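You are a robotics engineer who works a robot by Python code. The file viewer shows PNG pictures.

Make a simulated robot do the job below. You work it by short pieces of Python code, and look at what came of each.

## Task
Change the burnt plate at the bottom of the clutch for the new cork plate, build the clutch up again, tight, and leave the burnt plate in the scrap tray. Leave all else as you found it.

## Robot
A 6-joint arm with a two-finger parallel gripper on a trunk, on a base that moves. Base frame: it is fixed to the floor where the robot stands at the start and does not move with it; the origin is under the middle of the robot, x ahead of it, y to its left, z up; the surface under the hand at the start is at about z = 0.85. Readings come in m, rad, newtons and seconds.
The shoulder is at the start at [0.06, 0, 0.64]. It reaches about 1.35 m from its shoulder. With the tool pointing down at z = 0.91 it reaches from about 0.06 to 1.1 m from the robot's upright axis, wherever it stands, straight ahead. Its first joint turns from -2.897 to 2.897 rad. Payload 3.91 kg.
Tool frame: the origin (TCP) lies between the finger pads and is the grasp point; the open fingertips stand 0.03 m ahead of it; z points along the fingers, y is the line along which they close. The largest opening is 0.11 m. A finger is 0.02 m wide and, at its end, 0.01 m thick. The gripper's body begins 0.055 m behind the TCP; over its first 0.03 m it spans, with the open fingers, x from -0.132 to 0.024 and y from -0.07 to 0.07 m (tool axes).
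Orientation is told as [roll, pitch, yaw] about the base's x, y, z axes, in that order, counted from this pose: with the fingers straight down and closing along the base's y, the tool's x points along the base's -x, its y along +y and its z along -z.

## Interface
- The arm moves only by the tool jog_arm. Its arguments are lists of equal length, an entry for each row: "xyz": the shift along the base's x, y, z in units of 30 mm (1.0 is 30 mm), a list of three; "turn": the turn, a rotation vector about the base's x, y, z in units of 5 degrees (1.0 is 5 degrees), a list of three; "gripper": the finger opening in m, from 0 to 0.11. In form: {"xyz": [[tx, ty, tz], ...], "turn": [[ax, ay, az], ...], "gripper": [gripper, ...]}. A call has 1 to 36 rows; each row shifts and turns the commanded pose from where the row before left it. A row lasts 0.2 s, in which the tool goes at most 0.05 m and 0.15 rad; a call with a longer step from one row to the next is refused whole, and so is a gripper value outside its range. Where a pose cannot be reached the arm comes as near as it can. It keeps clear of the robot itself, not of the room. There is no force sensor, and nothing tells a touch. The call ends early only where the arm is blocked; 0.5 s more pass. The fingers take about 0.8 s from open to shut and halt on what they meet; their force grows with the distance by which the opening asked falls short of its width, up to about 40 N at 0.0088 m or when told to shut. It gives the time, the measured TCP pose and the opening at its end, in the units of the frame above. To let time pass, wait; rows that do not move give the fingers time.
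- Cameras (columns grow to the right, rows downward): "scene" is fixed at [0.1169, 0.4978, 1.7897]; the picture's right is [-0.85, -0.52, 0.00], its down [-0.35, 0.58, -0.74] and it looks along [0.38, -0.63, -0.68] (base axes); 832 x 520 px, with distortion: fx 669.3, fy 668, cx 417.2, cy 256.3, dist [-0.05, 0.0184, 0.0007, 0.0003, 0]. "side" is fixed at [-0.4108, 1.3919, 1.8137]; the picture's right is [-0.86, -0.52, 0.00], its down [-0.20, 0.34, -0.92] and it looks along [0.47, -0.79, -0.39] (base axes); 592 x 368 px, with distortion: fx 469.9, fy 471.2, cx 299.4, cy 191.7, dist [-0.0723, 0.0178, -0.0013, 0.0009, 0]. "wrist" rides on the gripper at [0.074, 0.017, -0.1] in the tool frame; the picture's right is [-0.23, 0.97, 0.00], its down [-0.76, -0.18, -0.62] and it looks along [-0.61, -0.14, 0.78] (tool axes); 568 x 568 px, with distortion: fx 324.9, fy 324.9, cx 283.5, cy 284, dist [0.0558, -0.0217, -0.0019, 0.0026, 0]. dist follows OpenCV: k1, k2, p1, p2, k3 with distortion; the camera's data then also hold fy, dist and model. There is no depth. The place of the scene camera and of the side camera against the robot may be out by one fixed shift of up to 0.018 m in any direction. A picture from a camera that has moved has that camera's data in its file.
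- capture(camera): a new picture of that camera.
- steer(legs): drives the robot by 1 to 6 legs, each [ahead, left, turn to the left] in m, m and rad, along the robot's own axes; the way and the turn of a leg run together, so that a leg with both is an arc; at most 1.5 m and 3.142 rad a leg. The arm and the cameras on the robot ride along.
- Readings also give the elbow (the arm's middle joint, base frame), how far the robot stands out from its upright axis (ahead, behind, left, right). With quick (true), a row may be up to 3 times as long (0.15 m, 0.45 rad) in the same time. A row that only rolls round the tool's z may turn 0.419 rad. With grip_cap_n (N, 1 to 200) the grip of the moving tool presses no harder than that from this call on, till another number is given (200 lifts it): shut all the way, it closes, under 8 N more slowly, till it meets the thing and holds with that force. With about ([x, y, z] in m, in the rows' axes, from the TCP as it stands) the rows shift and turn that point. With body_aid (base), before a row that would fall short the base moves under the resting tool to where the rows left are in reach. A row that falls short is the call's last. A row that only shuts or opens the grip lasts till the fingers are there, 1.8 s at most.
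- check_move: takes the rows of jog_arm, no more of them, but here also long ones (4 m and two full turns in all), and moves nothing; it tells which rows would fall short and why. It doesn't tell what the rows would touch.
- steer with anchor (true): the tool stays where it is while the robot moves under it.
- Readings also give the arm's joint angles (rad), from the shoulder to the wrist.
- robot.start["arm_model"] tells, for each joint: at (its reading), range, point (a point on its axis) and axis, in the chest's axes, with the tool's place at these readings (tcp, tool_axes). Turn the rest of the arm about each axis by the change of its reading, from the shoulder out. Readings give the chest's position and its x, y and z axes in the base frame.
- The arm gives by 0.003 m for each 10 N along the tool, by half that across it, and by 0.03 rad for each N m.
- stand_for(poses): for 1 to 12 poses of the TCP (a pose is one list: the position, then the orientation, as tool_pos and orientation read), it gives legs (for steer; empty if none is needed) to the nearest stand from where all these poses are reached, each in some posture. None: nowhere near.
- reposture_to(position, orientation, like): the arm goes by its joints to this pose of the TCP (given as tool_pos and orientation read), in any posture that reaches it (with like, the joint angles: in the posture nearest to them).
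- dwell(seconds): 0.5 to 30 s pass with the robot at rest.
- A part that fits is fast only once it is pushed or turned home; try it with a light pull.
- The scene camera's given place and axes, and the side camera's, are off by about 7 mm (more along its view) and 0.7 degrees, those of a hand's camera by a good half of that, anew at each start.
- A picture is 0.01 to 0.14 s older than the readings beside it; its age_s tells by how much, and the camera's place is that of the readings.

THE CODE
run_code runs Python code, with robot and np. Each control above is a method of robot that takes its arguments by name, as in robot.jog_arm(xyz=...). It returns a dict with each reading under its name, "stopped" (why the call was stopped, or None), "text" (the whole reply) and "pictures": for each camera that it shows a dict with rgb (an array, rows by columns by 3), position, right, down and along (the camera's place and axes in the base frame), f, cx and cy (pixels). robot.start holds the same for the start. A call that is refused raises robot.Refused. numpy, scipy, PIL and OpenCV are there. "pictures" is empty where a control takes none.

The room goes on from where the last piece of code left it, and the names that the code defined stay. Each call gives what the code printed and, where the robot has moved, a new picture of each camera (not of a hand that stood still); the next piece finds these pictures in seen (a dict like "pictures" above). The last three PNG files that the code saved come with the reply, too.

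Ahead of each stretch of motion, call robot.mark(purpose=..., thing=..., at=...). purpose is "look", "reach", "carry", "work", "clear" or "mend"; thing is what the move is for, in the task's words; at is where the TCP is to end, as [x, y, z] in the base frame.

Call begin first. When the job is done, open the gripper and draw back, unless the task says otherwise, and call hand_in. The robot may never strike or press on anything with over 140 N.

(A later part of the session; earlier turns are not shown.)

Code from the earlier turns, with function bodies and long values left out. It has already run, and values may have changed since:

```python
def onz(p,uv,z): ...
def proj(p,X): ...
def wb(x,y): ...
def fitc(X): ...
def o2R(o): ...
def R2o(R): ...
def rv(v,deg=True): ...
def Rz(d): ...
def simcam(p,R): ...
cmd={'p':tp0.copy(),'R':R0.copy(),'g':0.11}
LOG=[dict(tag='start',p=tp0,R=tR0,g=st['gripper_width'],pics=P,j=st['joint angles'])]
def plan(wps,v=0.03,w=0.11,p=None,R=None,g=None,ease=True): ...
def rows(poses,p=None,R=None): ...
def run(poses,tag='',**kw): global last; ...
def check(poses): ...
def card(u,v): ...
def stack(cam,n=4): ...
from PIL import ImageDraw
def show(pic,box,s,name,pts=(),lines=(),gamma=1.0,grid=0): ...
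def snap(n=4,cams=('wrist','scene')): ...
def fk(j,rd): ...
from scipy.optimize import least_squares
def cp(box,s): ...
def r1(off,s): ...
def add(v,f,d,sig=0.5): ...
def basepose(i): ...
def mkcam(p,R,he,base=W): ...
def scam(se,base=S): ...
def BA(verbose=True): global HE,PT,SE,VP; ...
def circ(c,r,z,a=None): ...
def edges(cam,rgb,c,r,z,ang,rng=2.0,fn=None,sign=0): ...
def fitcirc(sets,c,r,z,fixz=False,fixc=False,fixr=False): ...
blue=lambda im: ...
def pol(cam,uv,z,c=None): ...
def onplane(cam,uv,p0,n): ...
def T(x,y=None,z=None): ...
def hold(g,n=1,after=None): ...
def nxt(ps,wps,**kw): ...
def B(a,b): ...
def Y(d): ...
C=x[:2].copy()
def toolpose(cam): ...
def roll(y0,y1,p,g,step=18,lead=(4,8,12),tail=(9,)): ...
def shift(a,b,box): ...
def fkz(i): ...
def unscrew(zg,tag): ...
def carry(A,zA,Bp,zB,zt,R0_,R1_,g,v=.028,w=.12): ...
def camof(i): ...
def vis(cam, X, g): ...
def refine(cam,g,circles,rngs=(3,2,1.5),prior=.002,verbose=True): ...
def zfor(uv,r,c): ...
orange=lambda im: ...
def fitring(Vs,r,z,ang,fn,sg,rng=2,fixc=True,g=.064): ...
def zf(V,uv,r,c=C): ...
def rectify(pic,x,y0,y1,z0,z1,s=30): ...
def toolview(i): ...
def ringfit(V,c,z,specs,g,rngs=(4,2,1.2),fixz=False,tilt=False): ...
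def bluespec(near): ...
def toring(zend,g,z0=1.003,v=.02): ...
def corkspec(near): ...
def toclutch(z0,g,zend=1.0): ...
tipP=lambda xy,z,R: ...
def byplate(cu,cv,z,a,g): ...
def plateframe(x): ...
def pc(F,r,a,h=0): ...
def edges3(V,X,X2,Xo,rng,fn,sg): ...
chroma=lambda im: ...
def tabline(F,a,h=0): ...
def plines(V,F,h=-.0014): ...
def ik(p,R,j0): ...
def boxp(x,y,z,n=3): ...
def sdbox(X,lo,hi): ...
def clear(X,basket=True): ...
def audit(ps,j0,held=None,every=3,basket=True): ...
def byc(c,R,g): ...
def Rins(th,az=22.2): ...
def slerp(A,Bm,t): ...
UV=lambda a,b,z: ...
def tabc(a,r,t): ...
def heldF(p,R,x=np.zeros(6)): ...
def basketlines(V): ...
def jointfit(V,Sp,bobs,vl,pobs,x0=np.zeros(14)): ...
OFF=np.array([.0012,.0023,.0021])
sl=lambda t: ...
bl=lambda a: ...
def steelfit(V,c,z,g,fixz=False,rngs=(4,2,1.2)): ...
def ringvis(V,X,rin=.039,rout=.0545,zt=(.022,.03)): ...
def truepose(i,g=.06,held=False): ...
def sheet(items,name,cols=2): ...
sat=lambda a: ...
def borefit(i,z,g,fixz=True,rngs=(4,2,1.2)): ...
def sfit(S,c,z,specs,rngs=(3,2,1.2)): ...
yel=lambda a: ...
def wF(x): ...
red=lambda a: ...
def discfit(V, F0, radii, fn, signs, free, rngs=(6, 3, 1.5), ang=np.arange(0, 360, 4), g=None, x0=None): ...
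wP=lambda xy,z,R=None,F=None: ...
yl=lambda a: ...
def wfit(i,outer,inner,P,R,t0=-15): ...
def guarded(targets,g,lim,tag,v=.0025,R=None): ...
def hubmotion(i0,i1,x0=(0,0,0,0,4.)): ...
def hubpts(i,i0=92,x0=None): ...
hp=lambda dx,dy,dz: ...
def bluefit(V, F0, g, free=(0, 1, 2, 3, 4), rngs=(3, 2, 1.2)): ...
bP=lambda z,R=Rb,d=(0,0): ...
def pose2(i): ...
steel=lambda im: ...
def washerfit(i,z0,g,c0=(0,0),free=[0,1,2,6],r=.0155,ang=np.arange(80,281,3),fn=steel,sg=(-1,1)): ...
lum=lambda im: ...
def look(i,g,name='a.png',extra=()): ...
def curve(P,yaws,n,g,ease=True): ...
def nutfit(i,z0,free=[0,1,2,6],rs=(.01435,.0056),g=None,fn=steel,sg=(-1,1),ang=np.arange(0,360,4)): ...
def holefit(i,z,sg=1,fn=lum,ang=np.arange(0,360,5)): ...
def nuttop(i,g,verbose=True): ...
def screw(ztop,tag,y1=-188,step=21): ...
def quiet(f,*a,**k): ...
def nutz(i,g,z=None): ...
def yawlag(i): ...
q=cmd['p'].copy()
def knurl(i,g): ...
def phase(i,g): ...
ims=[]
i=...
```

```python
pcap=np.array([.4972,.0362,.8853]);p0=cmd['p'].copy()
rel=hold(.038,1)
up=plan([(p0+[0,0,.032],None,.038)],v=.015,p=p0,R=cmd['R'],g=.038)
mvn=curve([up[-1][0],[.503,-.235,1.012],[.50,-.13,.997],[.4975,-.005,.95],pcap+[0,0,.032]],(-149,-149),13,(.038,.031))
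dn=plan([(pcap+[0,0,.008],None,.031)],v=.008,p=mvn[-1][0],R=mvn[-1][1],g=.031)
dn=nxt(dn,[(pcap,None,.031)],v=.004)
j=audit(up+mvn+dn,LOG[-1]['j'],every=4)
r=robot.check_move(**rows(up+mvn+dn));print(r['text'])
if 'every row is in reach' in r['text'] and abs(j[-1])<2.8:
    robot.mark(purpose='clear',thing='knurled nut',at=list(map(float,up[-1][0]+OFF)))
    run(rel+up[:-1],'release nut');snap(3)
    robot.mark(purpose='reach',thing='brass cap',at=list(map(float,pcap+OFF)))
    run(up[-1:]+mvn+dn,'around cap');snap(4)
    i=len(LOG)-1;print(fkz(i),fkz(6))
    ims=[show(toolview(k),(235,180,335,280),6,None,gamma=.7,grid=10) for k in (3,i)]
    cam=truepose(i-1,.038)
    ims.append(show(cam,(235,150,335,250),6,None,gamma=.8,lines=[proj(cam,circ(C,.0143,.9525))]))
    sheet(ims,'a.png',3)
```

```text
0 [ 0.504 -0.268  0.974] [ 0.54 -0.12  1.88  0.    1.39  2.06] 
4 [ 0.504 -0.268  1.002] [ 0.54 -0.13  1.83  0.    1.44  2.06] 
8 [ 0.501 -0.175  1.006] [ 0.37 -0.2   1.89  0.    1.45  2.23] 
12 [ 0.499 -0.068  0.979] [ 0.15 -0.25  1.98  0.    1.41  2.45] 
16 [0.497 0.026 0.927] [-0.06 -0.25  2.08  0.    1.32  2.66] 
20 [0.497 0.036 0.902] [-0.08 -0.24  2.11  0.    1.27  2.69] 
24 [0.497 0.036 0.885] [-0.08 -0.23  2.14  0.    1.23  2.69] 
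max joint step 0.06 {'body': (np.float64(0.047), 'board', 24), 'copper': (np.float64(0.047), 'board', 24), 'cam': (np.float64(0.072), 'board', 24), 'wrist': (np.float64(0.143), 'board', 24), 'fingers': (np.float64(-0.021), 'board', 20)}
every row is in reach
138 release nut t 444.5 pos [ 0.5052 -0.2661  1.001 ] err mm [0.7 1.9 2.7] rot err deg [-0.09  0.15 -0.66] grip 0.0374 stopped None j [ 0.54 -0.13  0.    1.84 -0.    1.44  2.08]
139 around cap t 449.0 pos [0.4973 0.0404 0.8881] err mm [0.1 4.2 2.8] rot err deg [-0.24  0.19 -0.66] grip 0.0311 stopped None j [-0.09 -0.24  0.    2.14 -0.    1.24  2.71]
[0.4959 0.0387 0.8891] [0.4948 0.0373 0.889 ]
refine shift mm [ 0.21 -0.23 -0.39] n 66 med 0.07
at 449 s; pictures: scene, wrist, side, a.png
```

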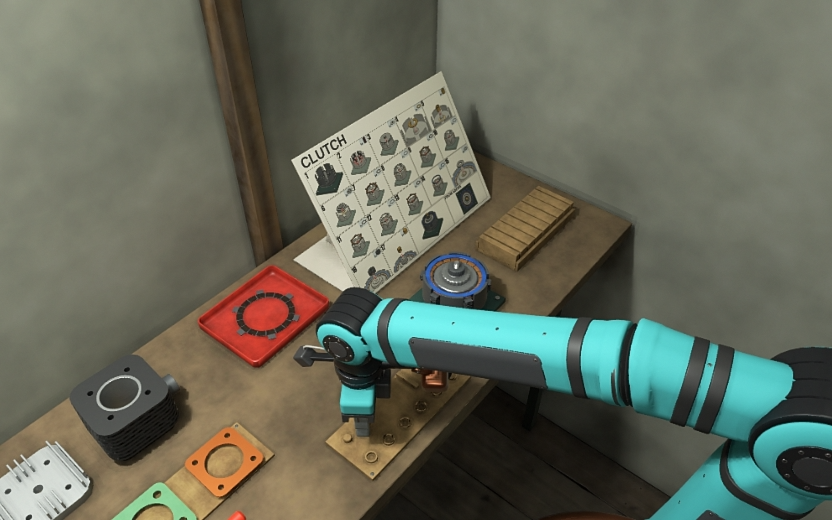

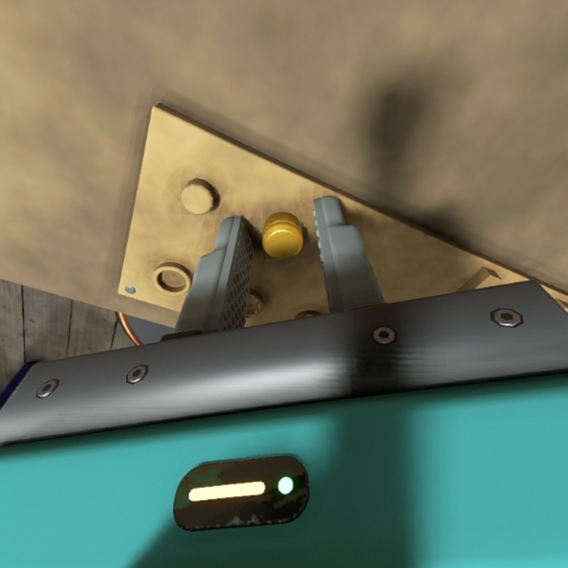

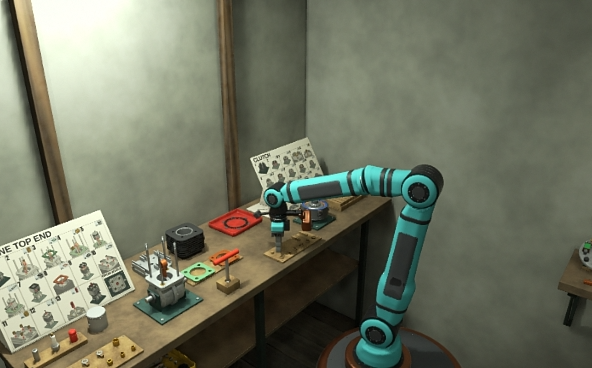

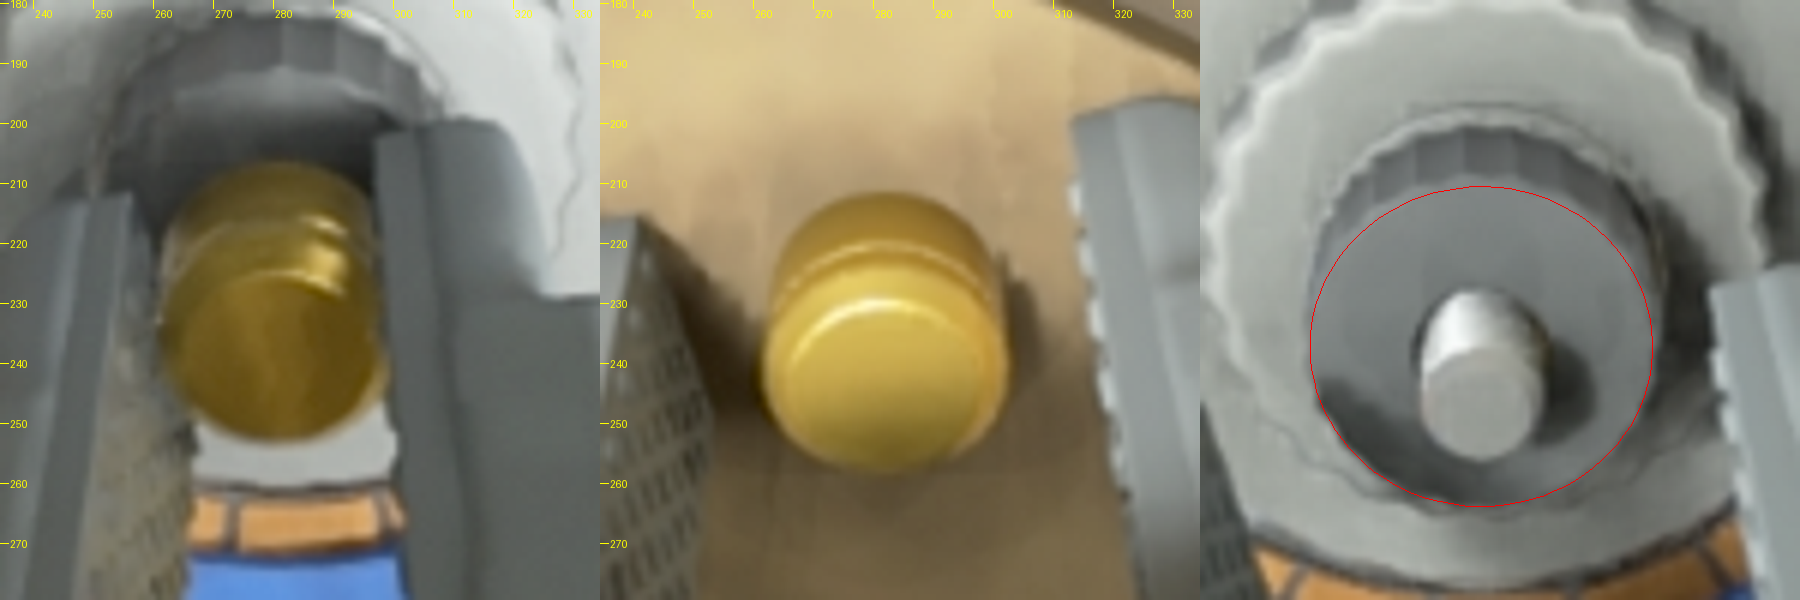

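```python
pg=cmd['p']+cmd['R']@np.array([-.0023,0,0])
robot.mark(purpose='reach',thing='brass cap',at=list(map(float,pg+OFF)))
ps=[(pg,cmd['R'].copy(),.027)];ps+=hold(.027,1,ps);ps+=hold(0,1,ps)
run(ps,'grip cap 2');snap(4)
def capfit(i):
    V=toolview(i);out=[]
    # far edge of the head and near edge of the foot, as circles about an upright axis
    for r,z,ang in ((.0085,.0195,np.arange(140,235,3)),(.0085,.032,np.arange(-45,40,3))):
        x,F,res=discfit(V,(np.array([0,0,z]),np.eye(3)),[r],yl,[-1],[0,1],rngs=(4,2,1.5),ang=ang);out.append(np.round(x[:2]*1e3,2))
    return out
i=len(LOG)-1
for k in (3,4,5,6,i-1,i): print(k,capfit(k),fkz(k))
sheet([show(toolview(k),(235,180,335,280),6,None,gamma=.7,grid=10) for k in (3,i)],'a.png',2)
```

```text
140 grip cap 2 t 450.1 pos [0.4959 0.0385 0.8885] err mm [0.7 3.5 3.2] rot err deg [-0.05 -0.03 -0.83] grip 0.0168 stopped None j [-0.09 -0.24  0.    2.14  0.    1.24  2.7 ]
3 [array([ 1.12, -0.24]), array([0.5 , 0.18])] [ 0.504  -0.2664  0.9864]
4 [array([ 1.13, -0.26]), array([ 0.66, -1.26])] [ 0.5033 -0.2662  0.994 ]
5 [array([ 0.85, -0.29]), array([0.68, 0.58])] [0.4944 0.0452 0.9179]
6 [array([0.28, 0.15]), array([-0.12, -0.18])] [0.4948 0.0373 0.889 ]
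139 [array([-1.69, -0.08]), array([-2.14, -0.4 ])] [0.4959 0.0387 0.8891]
140 [array([ 0.18, -0.07]), array([-0.49, -0.36])] [0.4939 0.0378 0.8888]
at 450 s; pictures: scene, wrist, side, a.png
```

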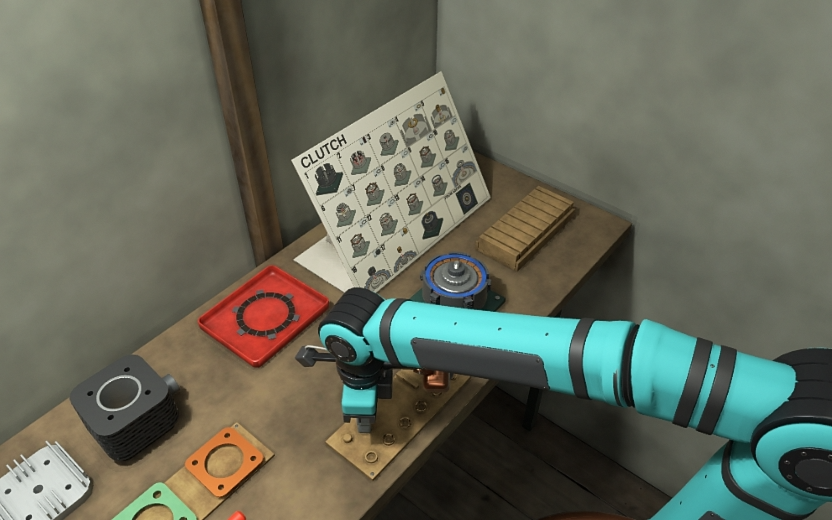

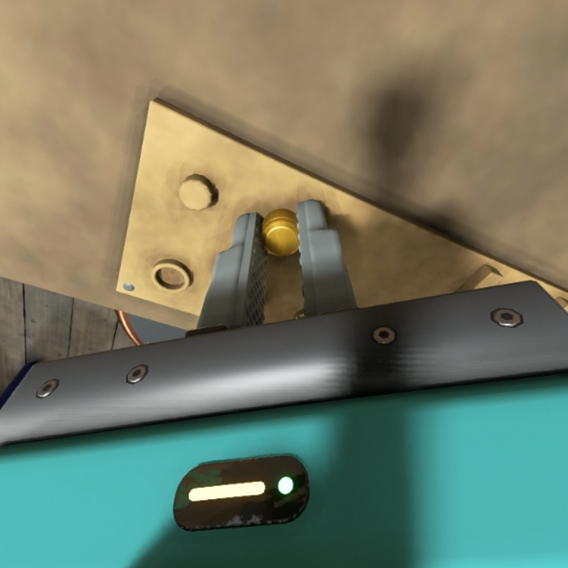

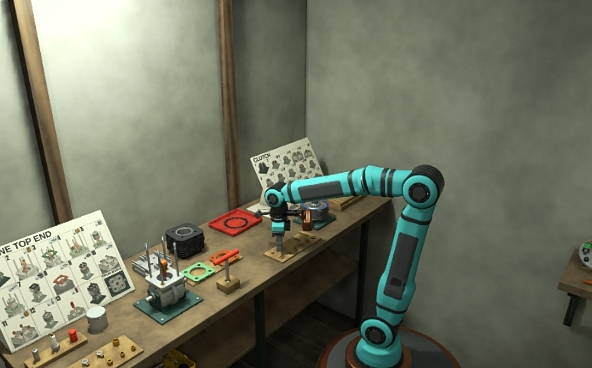

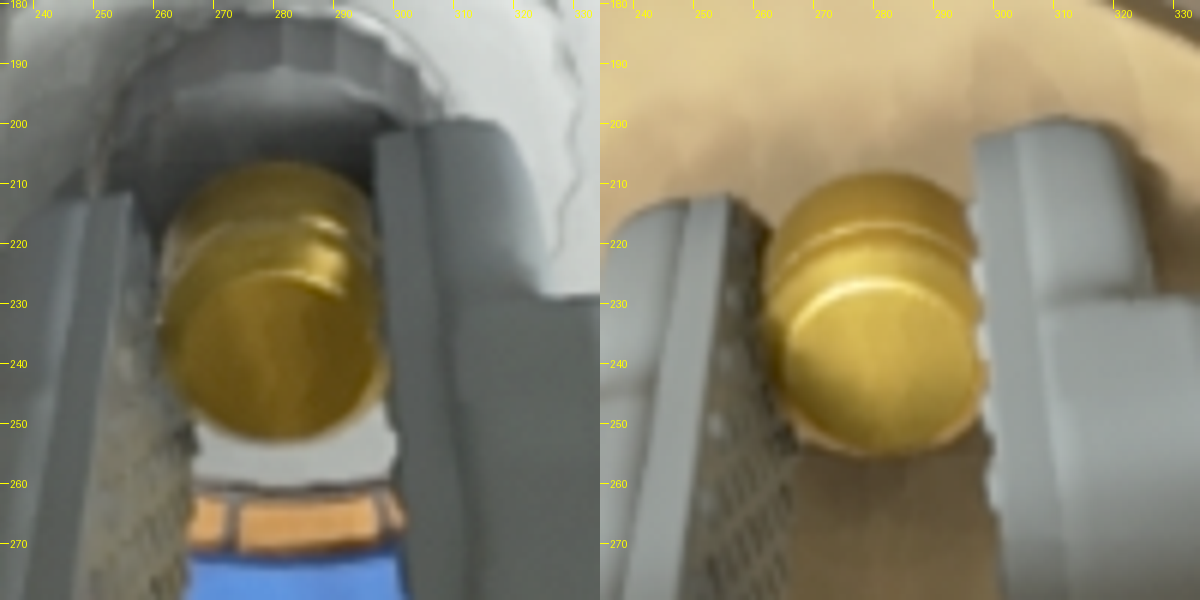

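```python
p1=np.array([.5043,-.2681,.995]);p0=cmd['p'].copy()
robot.mark(purpose='carry',thing='brass cap',at=[float(C[0]),float(C[1]),.985])
ps=plan([(p0+[0,0,.02],None),(p0+[.002,-.018,.06],None),(np.array([.499,-.09,.995]),None),(np.array([.504,-.245,1.01]),None),(p1+[0,0,.009],None)],v=.03)
ps=nxt(ps,[(p1,None)],v=.005)
audit(ps,LOG[-1]['j'],every=5)
run(ps,'cap over stud');snap(4)
i=len(LOG)-1
cam=look(i,.0168);print(capfit(i))
```

```text
0 [0.495 0.035 0.905] [-0.08 -0.25  2.11  0.    1.27  2.68] 
5 [ 0.499 -0.063  0.983] [ 0.14 -0.25  1.98  0.    1.42  2.46] 
10 [ 0.502 -0.193  1.005] [ 0.41 -0.19  1.88  0.    1.45  2.19] 
15 [ 0.504 -0.268  0.995] [ 0.54 -0.13  1.84  0.    1.43  2.06] 
max joint step 0.06 {'body': (np.float64(0.067), 'board', 0), 'copper': (np.float64(0.067), 'board', 0), 'cam': (np.float64(0.092), 'board', 0), 'wrist': (np.float64(0.163), 'board', 0), 'fingers': (np.float64(-0.018), 'board', 0)}
141 cap over stud t 454.6 pos [ 0.5051 -0.2652  0.9967] err mm [0.8 2.9 1.7] rot err deg [-0.05 -0.03 -0.83] grip 0.0168 stopped None j [ 0.54 -0.13  0.    1.84 -0.    1.43  2.08]
refine shift mm [ 0.06 -0.07  0.13] n 57 med 0.05
141 true [ 0.5049 -0.2656  0.9965] yaw -149.8 fk [ 0.5017 -0.266   0.9971] stud top in tool [ 0.55  0.7  34.55]
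[array([-0.2 , -0.06]), array([-0.19, -1.77])]
at 455 s; pictures: scene, wrist, side, a.png
```

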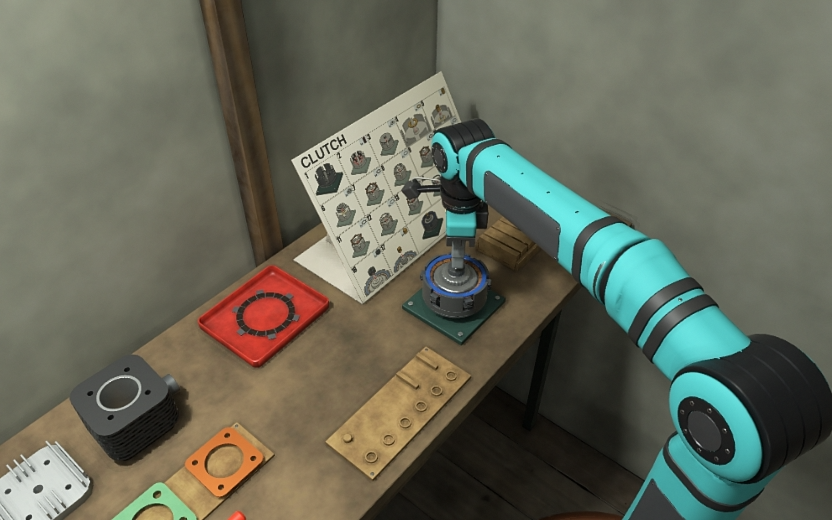

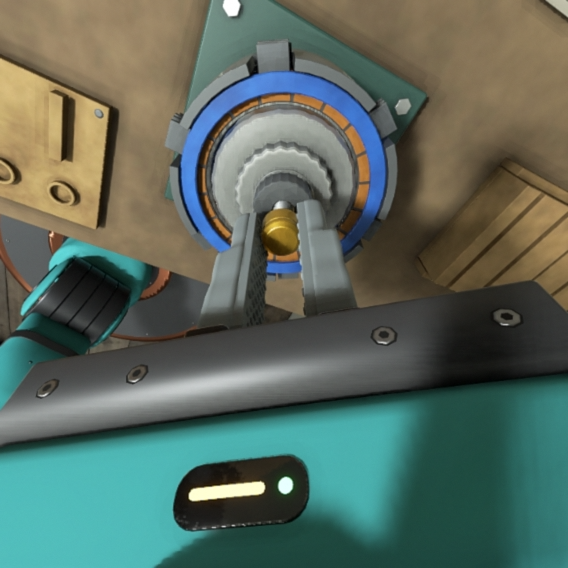

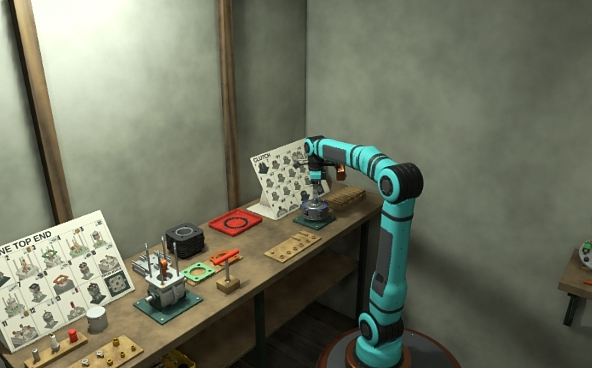

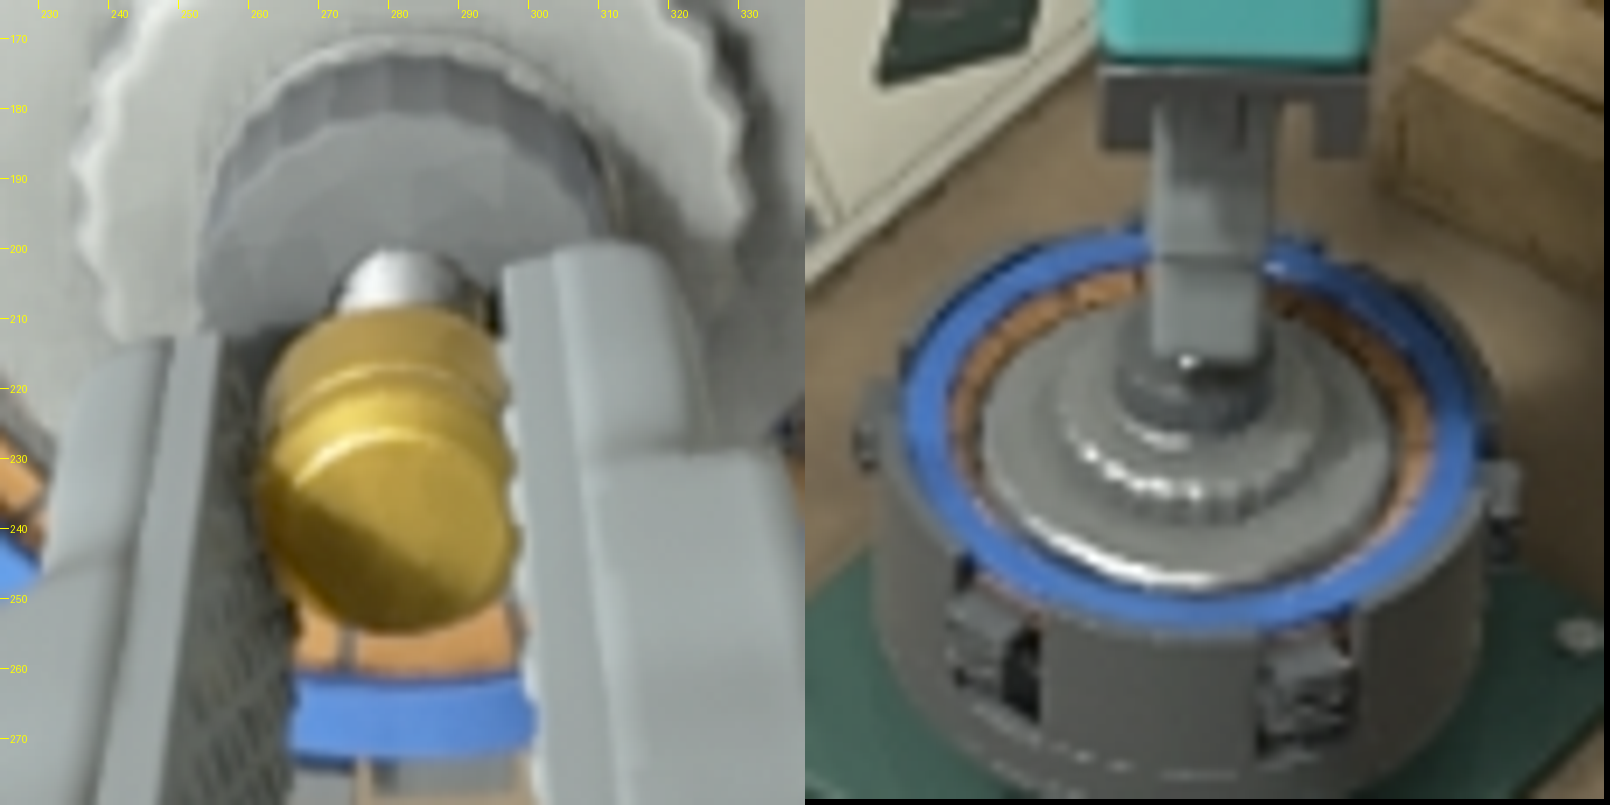

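```python
q=np.array([.5052,-.26855,.9945])
run([(q,cmd['R'].copy(),0),(q-[0,0,.0008],cmd['R'].copy(),0)]+plan([(np.r_[q[:2],.9865],None,0)],v=.002,p=q-[0,0,.0008]),'cap on stud');e=fkz(-1)-cmd['p'];print(fkz(-1),e)
snap(4);i=len(LOG)-1
cam=look(i,.0168);print(capfit(i))
```

```text
142 cap on stud t 456.7 pos [ 0.5053 -0.2656  0.9861] err mm [ 0.1  3.  -0.4] rot err deg [-0.05 -0.03 -0.83] grip 0.0168 stopped None j [ 0.54 -0.13  0.    1.86 -0.    1.41  2.08]
[ 0.5027 -0.266   0.9895] [-0.0025  0.0025  0.003 ]
refine shift mm [0.38 0.33 0.53] n 57 med 0.06
142 true [ 0.5064 -0.2655  0.9883] yaw -149.8 fk [ 0.5027 -0.266   0.9895] stud top in tool [-0.77 -0.02 26.26]
[array([0.17, 0.08]), array([-0.3 , -0.51])]
at 457 s; pictures: scene, wrist, side, a.png
```

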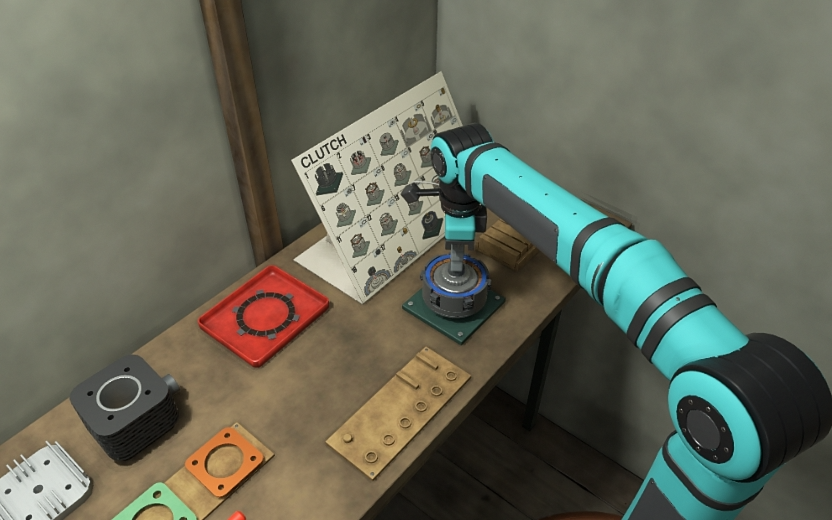

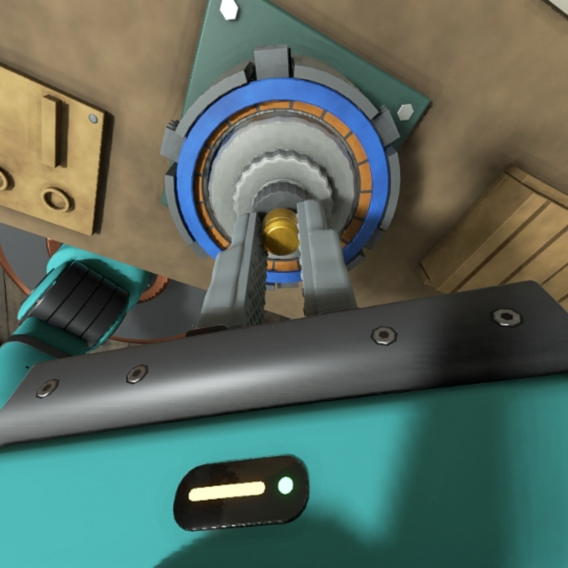

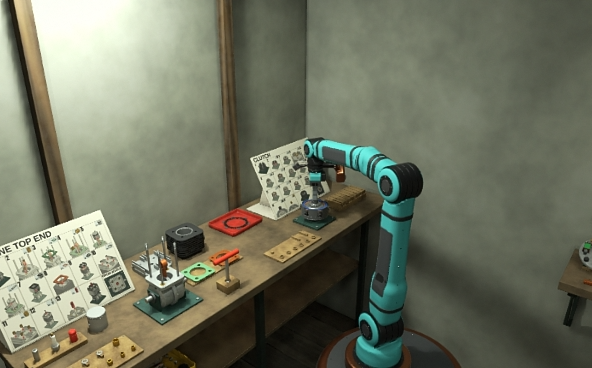

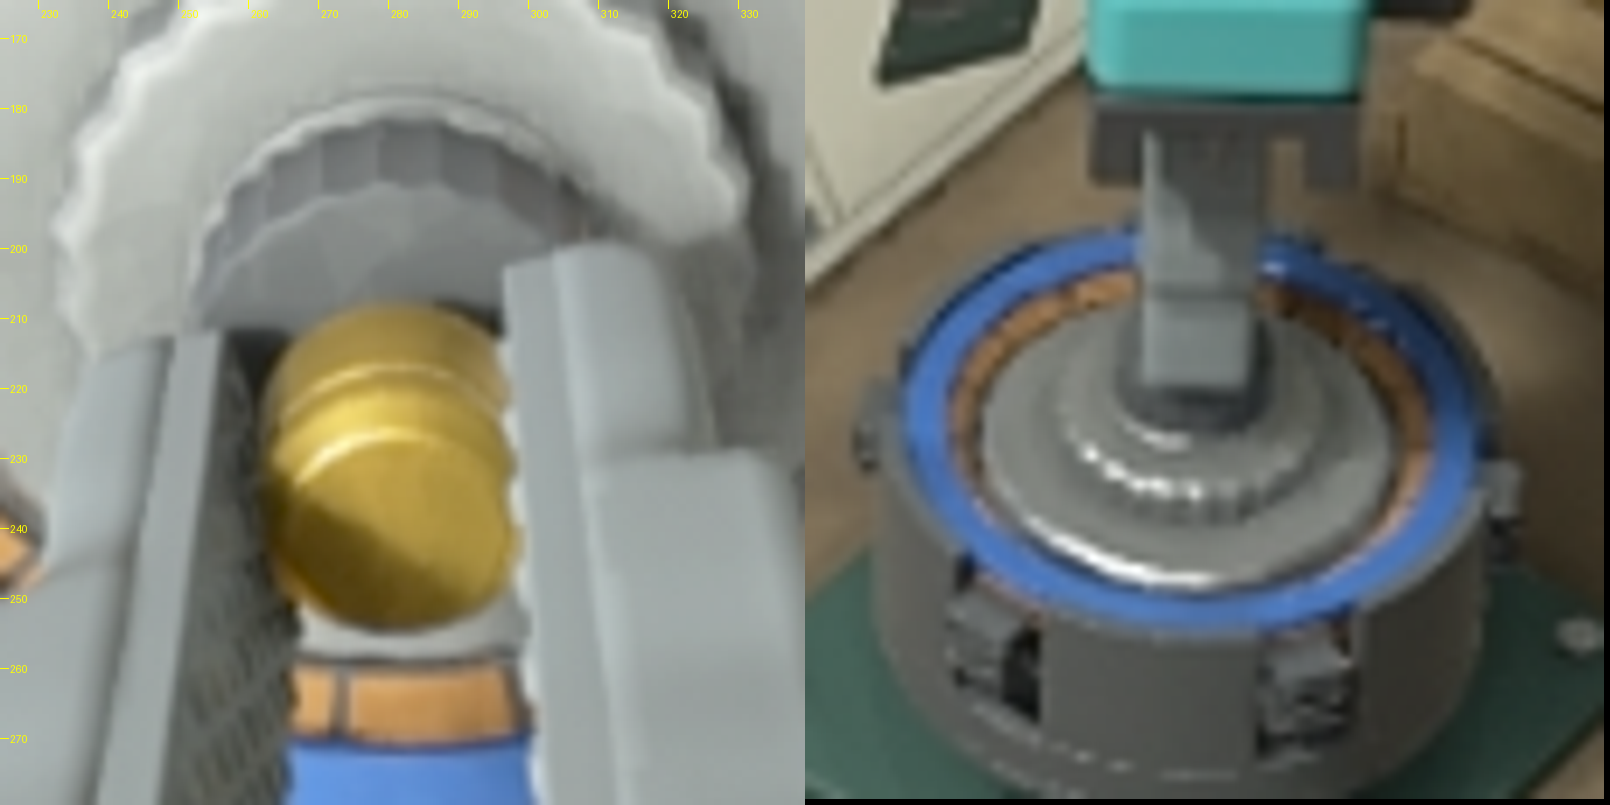

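```python
robot.mark(purpose='work',thing='brass cap',at=[float(C[0]),float(C[1]),.985])
q=np.array([.5048,-.2687,.9768])
ps=plan([(q,None,0)],v=.002);ps+=hold(0,1,ps)
run(ps,'press cap');e=fkz(-1)-cmd['p'];print(fkz(-1),e)
snap(4);i=len(LOG)-1
cam=look(i,.0168,extra=[show(toolview(3),(225,165,340,280),7,None,gamma=.7,grid=10)]);print(capfit(i))
def capz(i,g):
    cam=quiet(truepose,i,g);p,R=toolpose(cam);az0=np.degrees(np.arctan2(R[1,0],R[0,0]));res=[]
    for r,ang,z in ((.0085,np.arange(145,230,2),.9665),(.0085,np.arange(-45,40,2),.954)):
        for rg in (5,2.5,2):
            uv=edges(cam,cam['rgb'],C,r,z,az0+ang,rg,yl,-1)
            z=least_squares(lambda x:(np.linalg.norm(onz(cam,uv,x[0])[:,:2]-C,axis=1)-r)/.0002,[z],loss='soft_l1',x_scale=.001).x[0]
        res.append(z)
    return np.round(res,4)
for k,g in ((2,.11),(3,.0171),(i-1,.0168),(i,.0168)): print(k,capz(k,g))
```

```text
143 press cap t 458.4 pos [ 0.5061 -0.2658  0.9862] err mm [1.3 2.9 9.4] rot err deg [-0.17 -0.17 -0.77] grip 0.0168 stopped None j [ 0.54 -0.13  0.    1.86 -0.    1.4   2.08]
[ 0.503  -0.2668  0.9868] [-0.0018  0.0019  0.01  ]
refine shift mm [0.04 0.3  3.13] n 56 med 0.05
143 true [ 0.5059 -0.2659  0.9856] yaw -149.8 fk [ 0.503  -0.2668  0.9868] stud top in tool [-0.2  -0.18 23.56]
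[array([0.14, 0.06]), array([-0.39, -0.35])]
2 [0.9664 0.9537]
3 [0.965  0.9534]
142 [0.9673 0.9551]
143 [0.9655 0.9539]
at 458 s; pictures: scene, wrist, side, a.png
```

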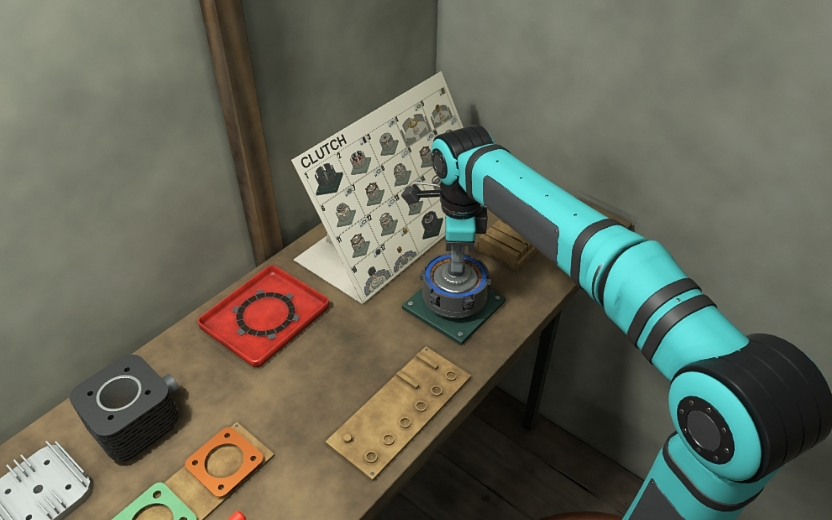

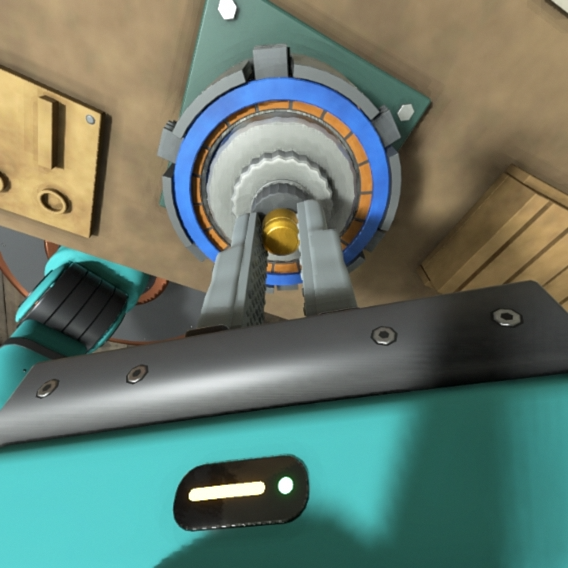

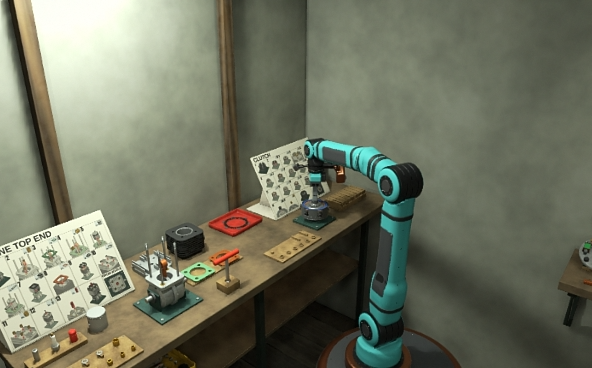

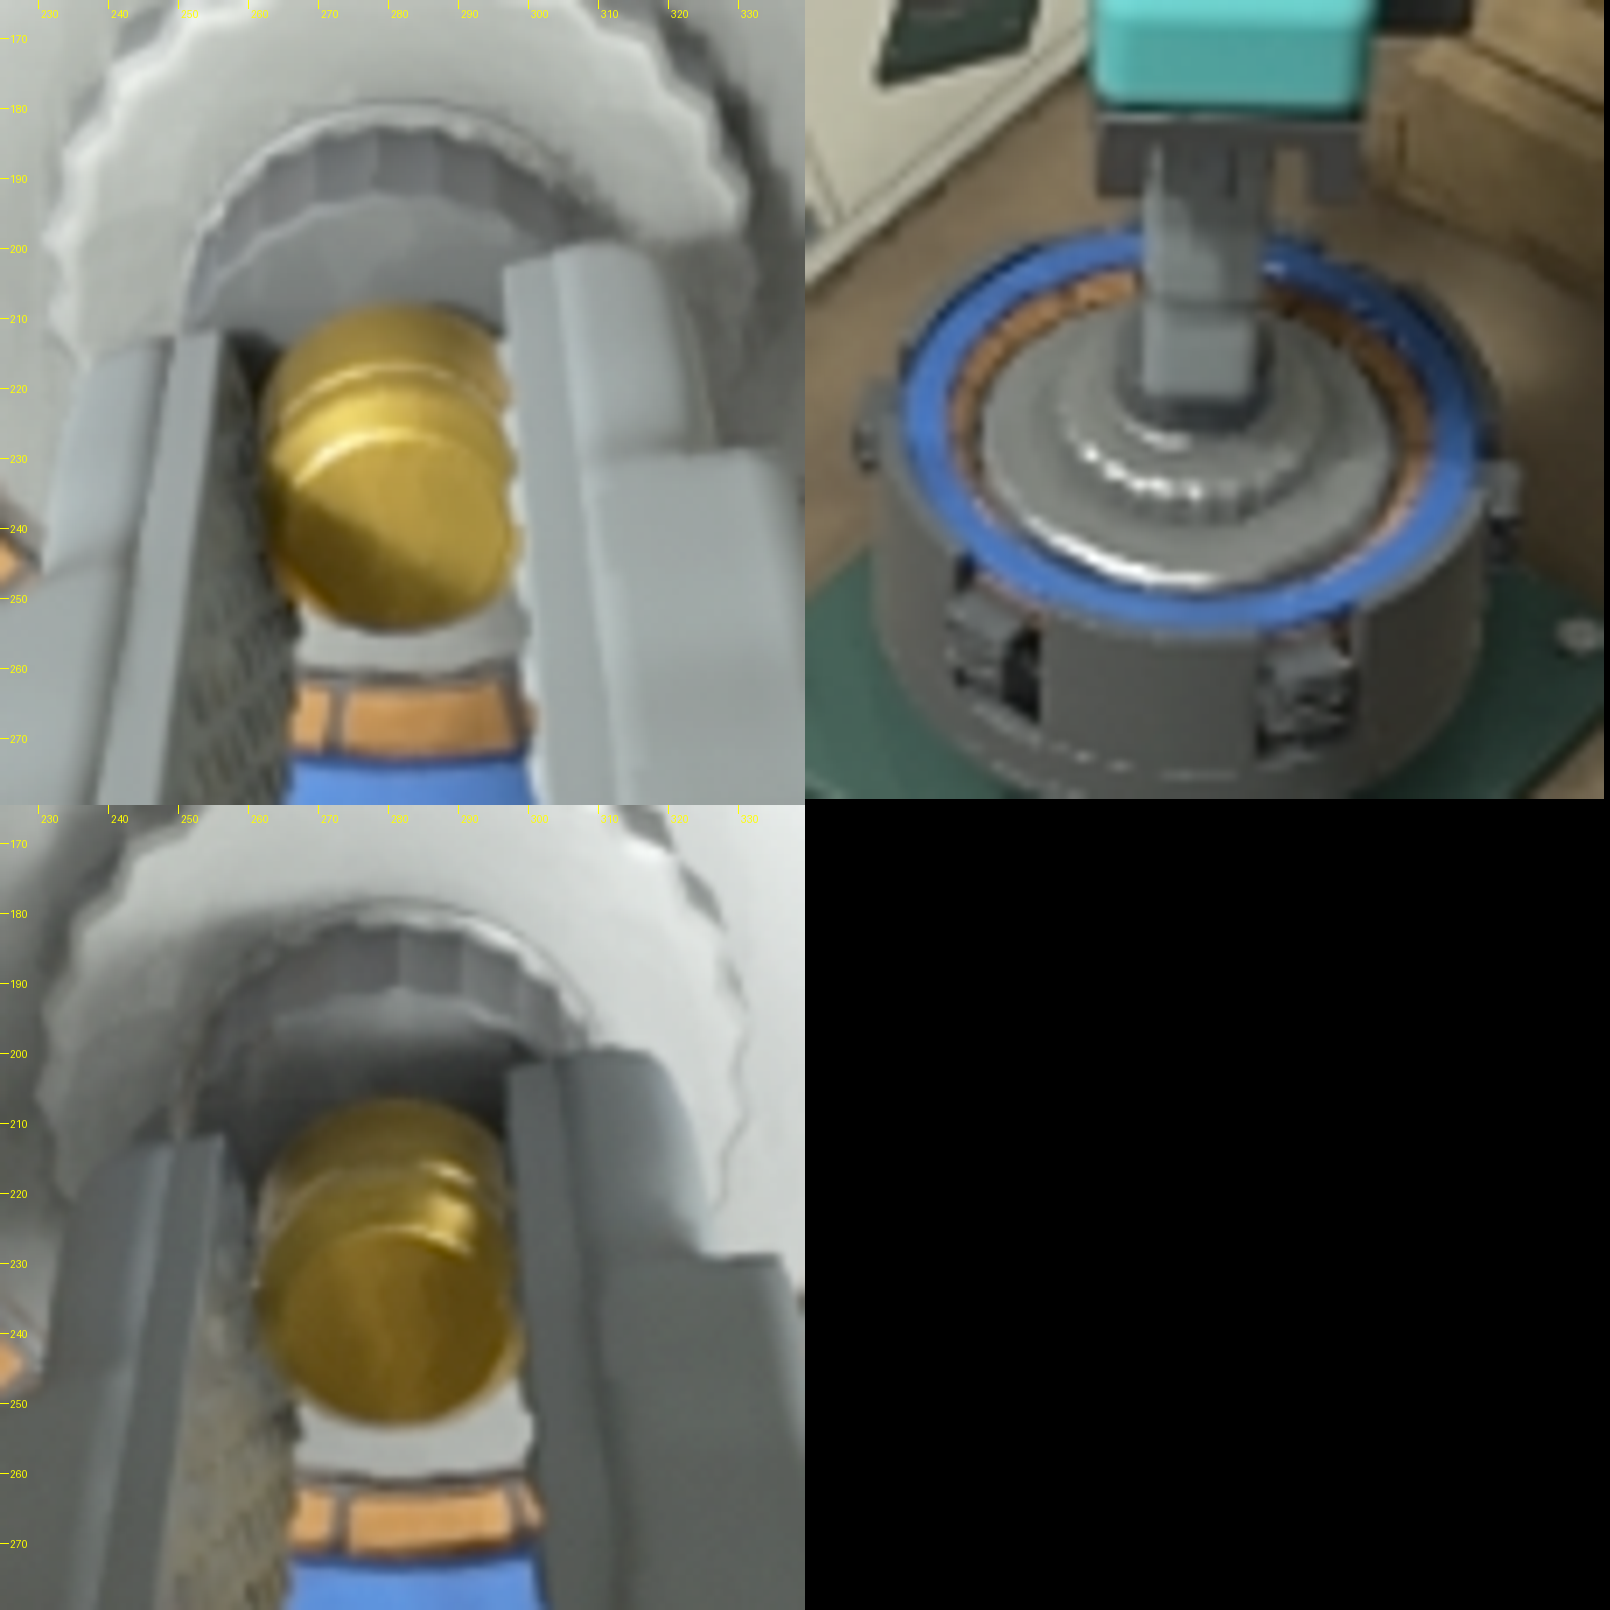

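```python
q=np.array([.5046,-.2686,.9850])
ps=plan([(q,None,0)],v=.003);ps+=hold(0,1,ps)
run(ps,'try cap');e=fkz(-1)-cmd['p'];print(fkz(-1),e)
snap(4);i=len(LOG)-1
cam=look(i,.0168);print(capfit(i),capz(i,.0168))
```

```text
144 try cap t 459.7 pos [ 0.5061 -0.2658  0.9862] err mm [1.5 2.8 1.2] rot err deg [-0.17 -0.17 -0.77] grip 0.0168 stopped None j [ 0.54 -0.13  0.    1.86 -0.    1.41  2.08]
[ 0.502  -0.2662  0.9878] [-0.0026  0.0024  0.0028]
refine shift mm [ 0.11  0.24 -0.89] n 55 med 0.06
144 true [ 0.5059 -0.2659  0.9856] yaw -149.8 fk [ 0.502  -0.2662  0.9878] stud top in tool [-0.17 -0.17 23.63]
[array([0.19, 0.09]), array([-0.34, -0.43])] [0.9655 0.9539]
at 460 s; pictures: scene, wrist, side, a.png
```

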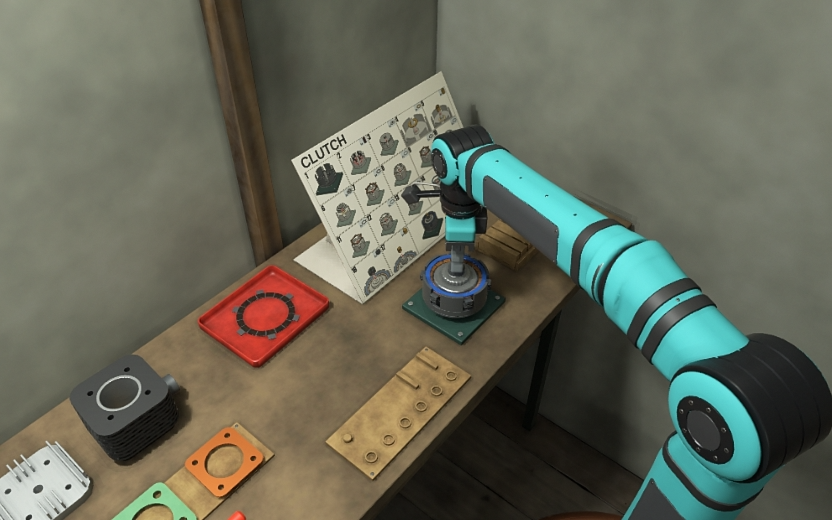

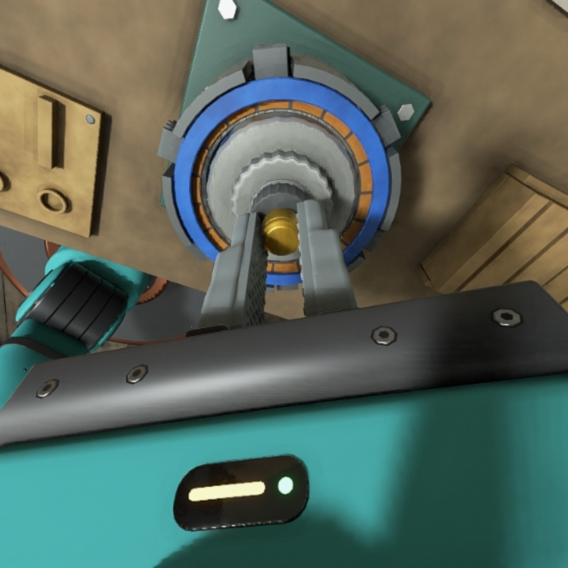

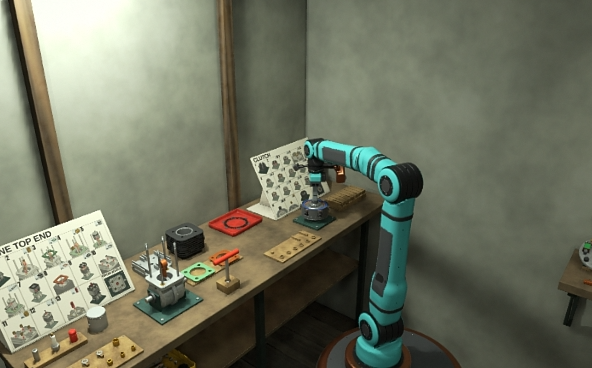

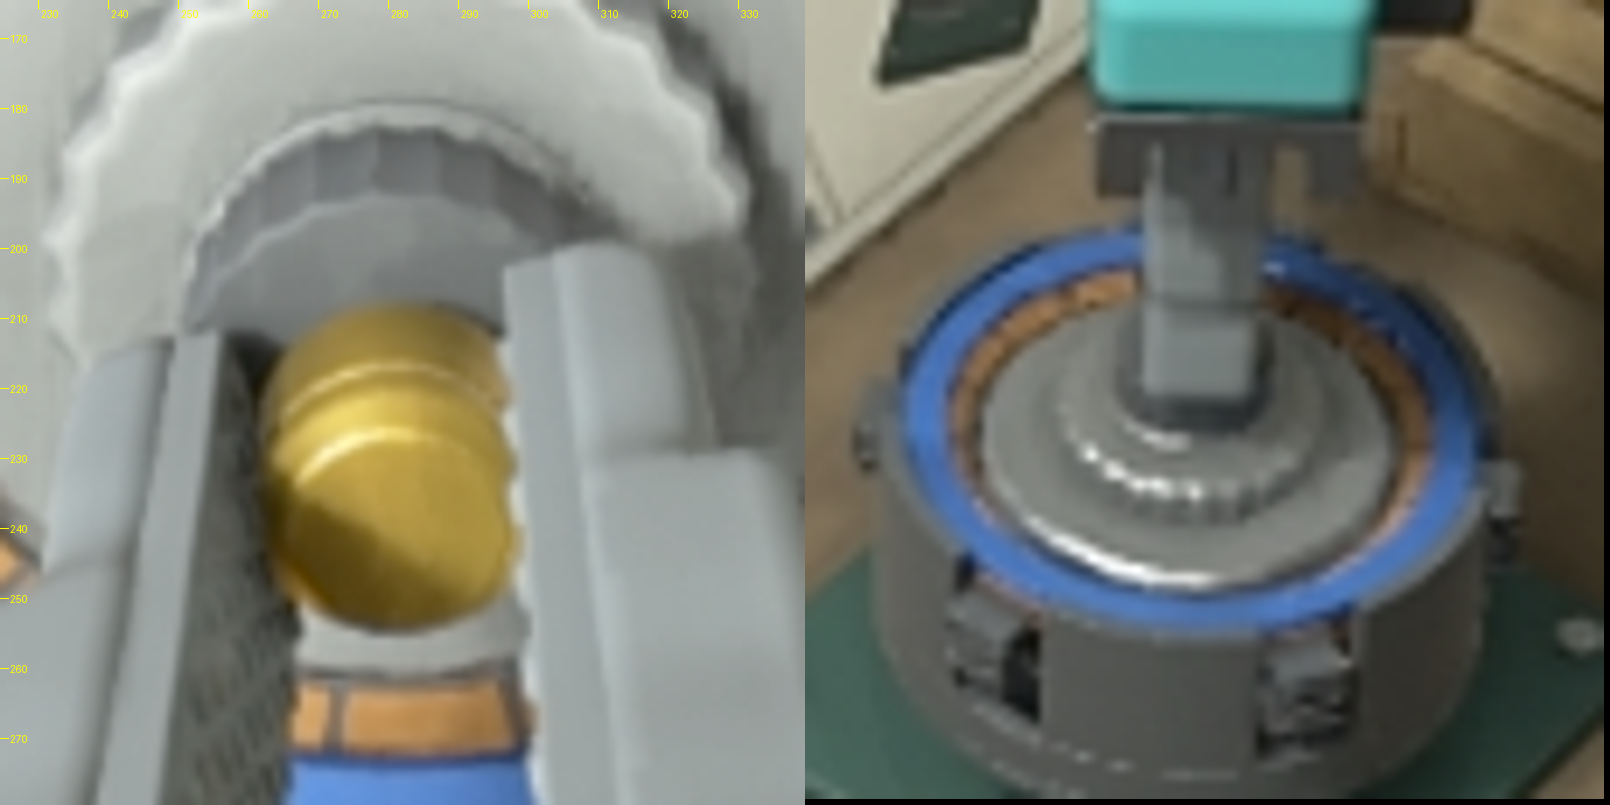

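```python
p0=cmd['p'].copy();pend=np.array([.44,-.27,1.11])
robot.mark(purpose='clear',thing='brass cap',at=list(map(float,pend+OFF)))
run(hold(.034,1),'release cap');snap(4);i=len(LOG)-1
cam=look(i,.034);print(capz(i,.034))
```

```text
145 release cap t 460.3 pos [ 0.5042 -0.2659  0.9875] err mm [-0.4  2.7  2.5] rot err deg [-0.05 -0.03 -0.37] grip 0.0337 stopped None j [ 0.54 -0.13  0.    1.86 -0.    1.41  2.07]
refine shift mm [ 0.07 -0.2   0.31] n 63 med 0.06
145 true [ 0.5054 -0.2664  0.9876] yaw -149.3 fk [ 0.5017 -0.266   0.9884] stud top in tool [ 0.55 -0.34 25.57]
[0.9663 0.9541]
at 460 s; pictures: scene, wrist, side, a.png
```

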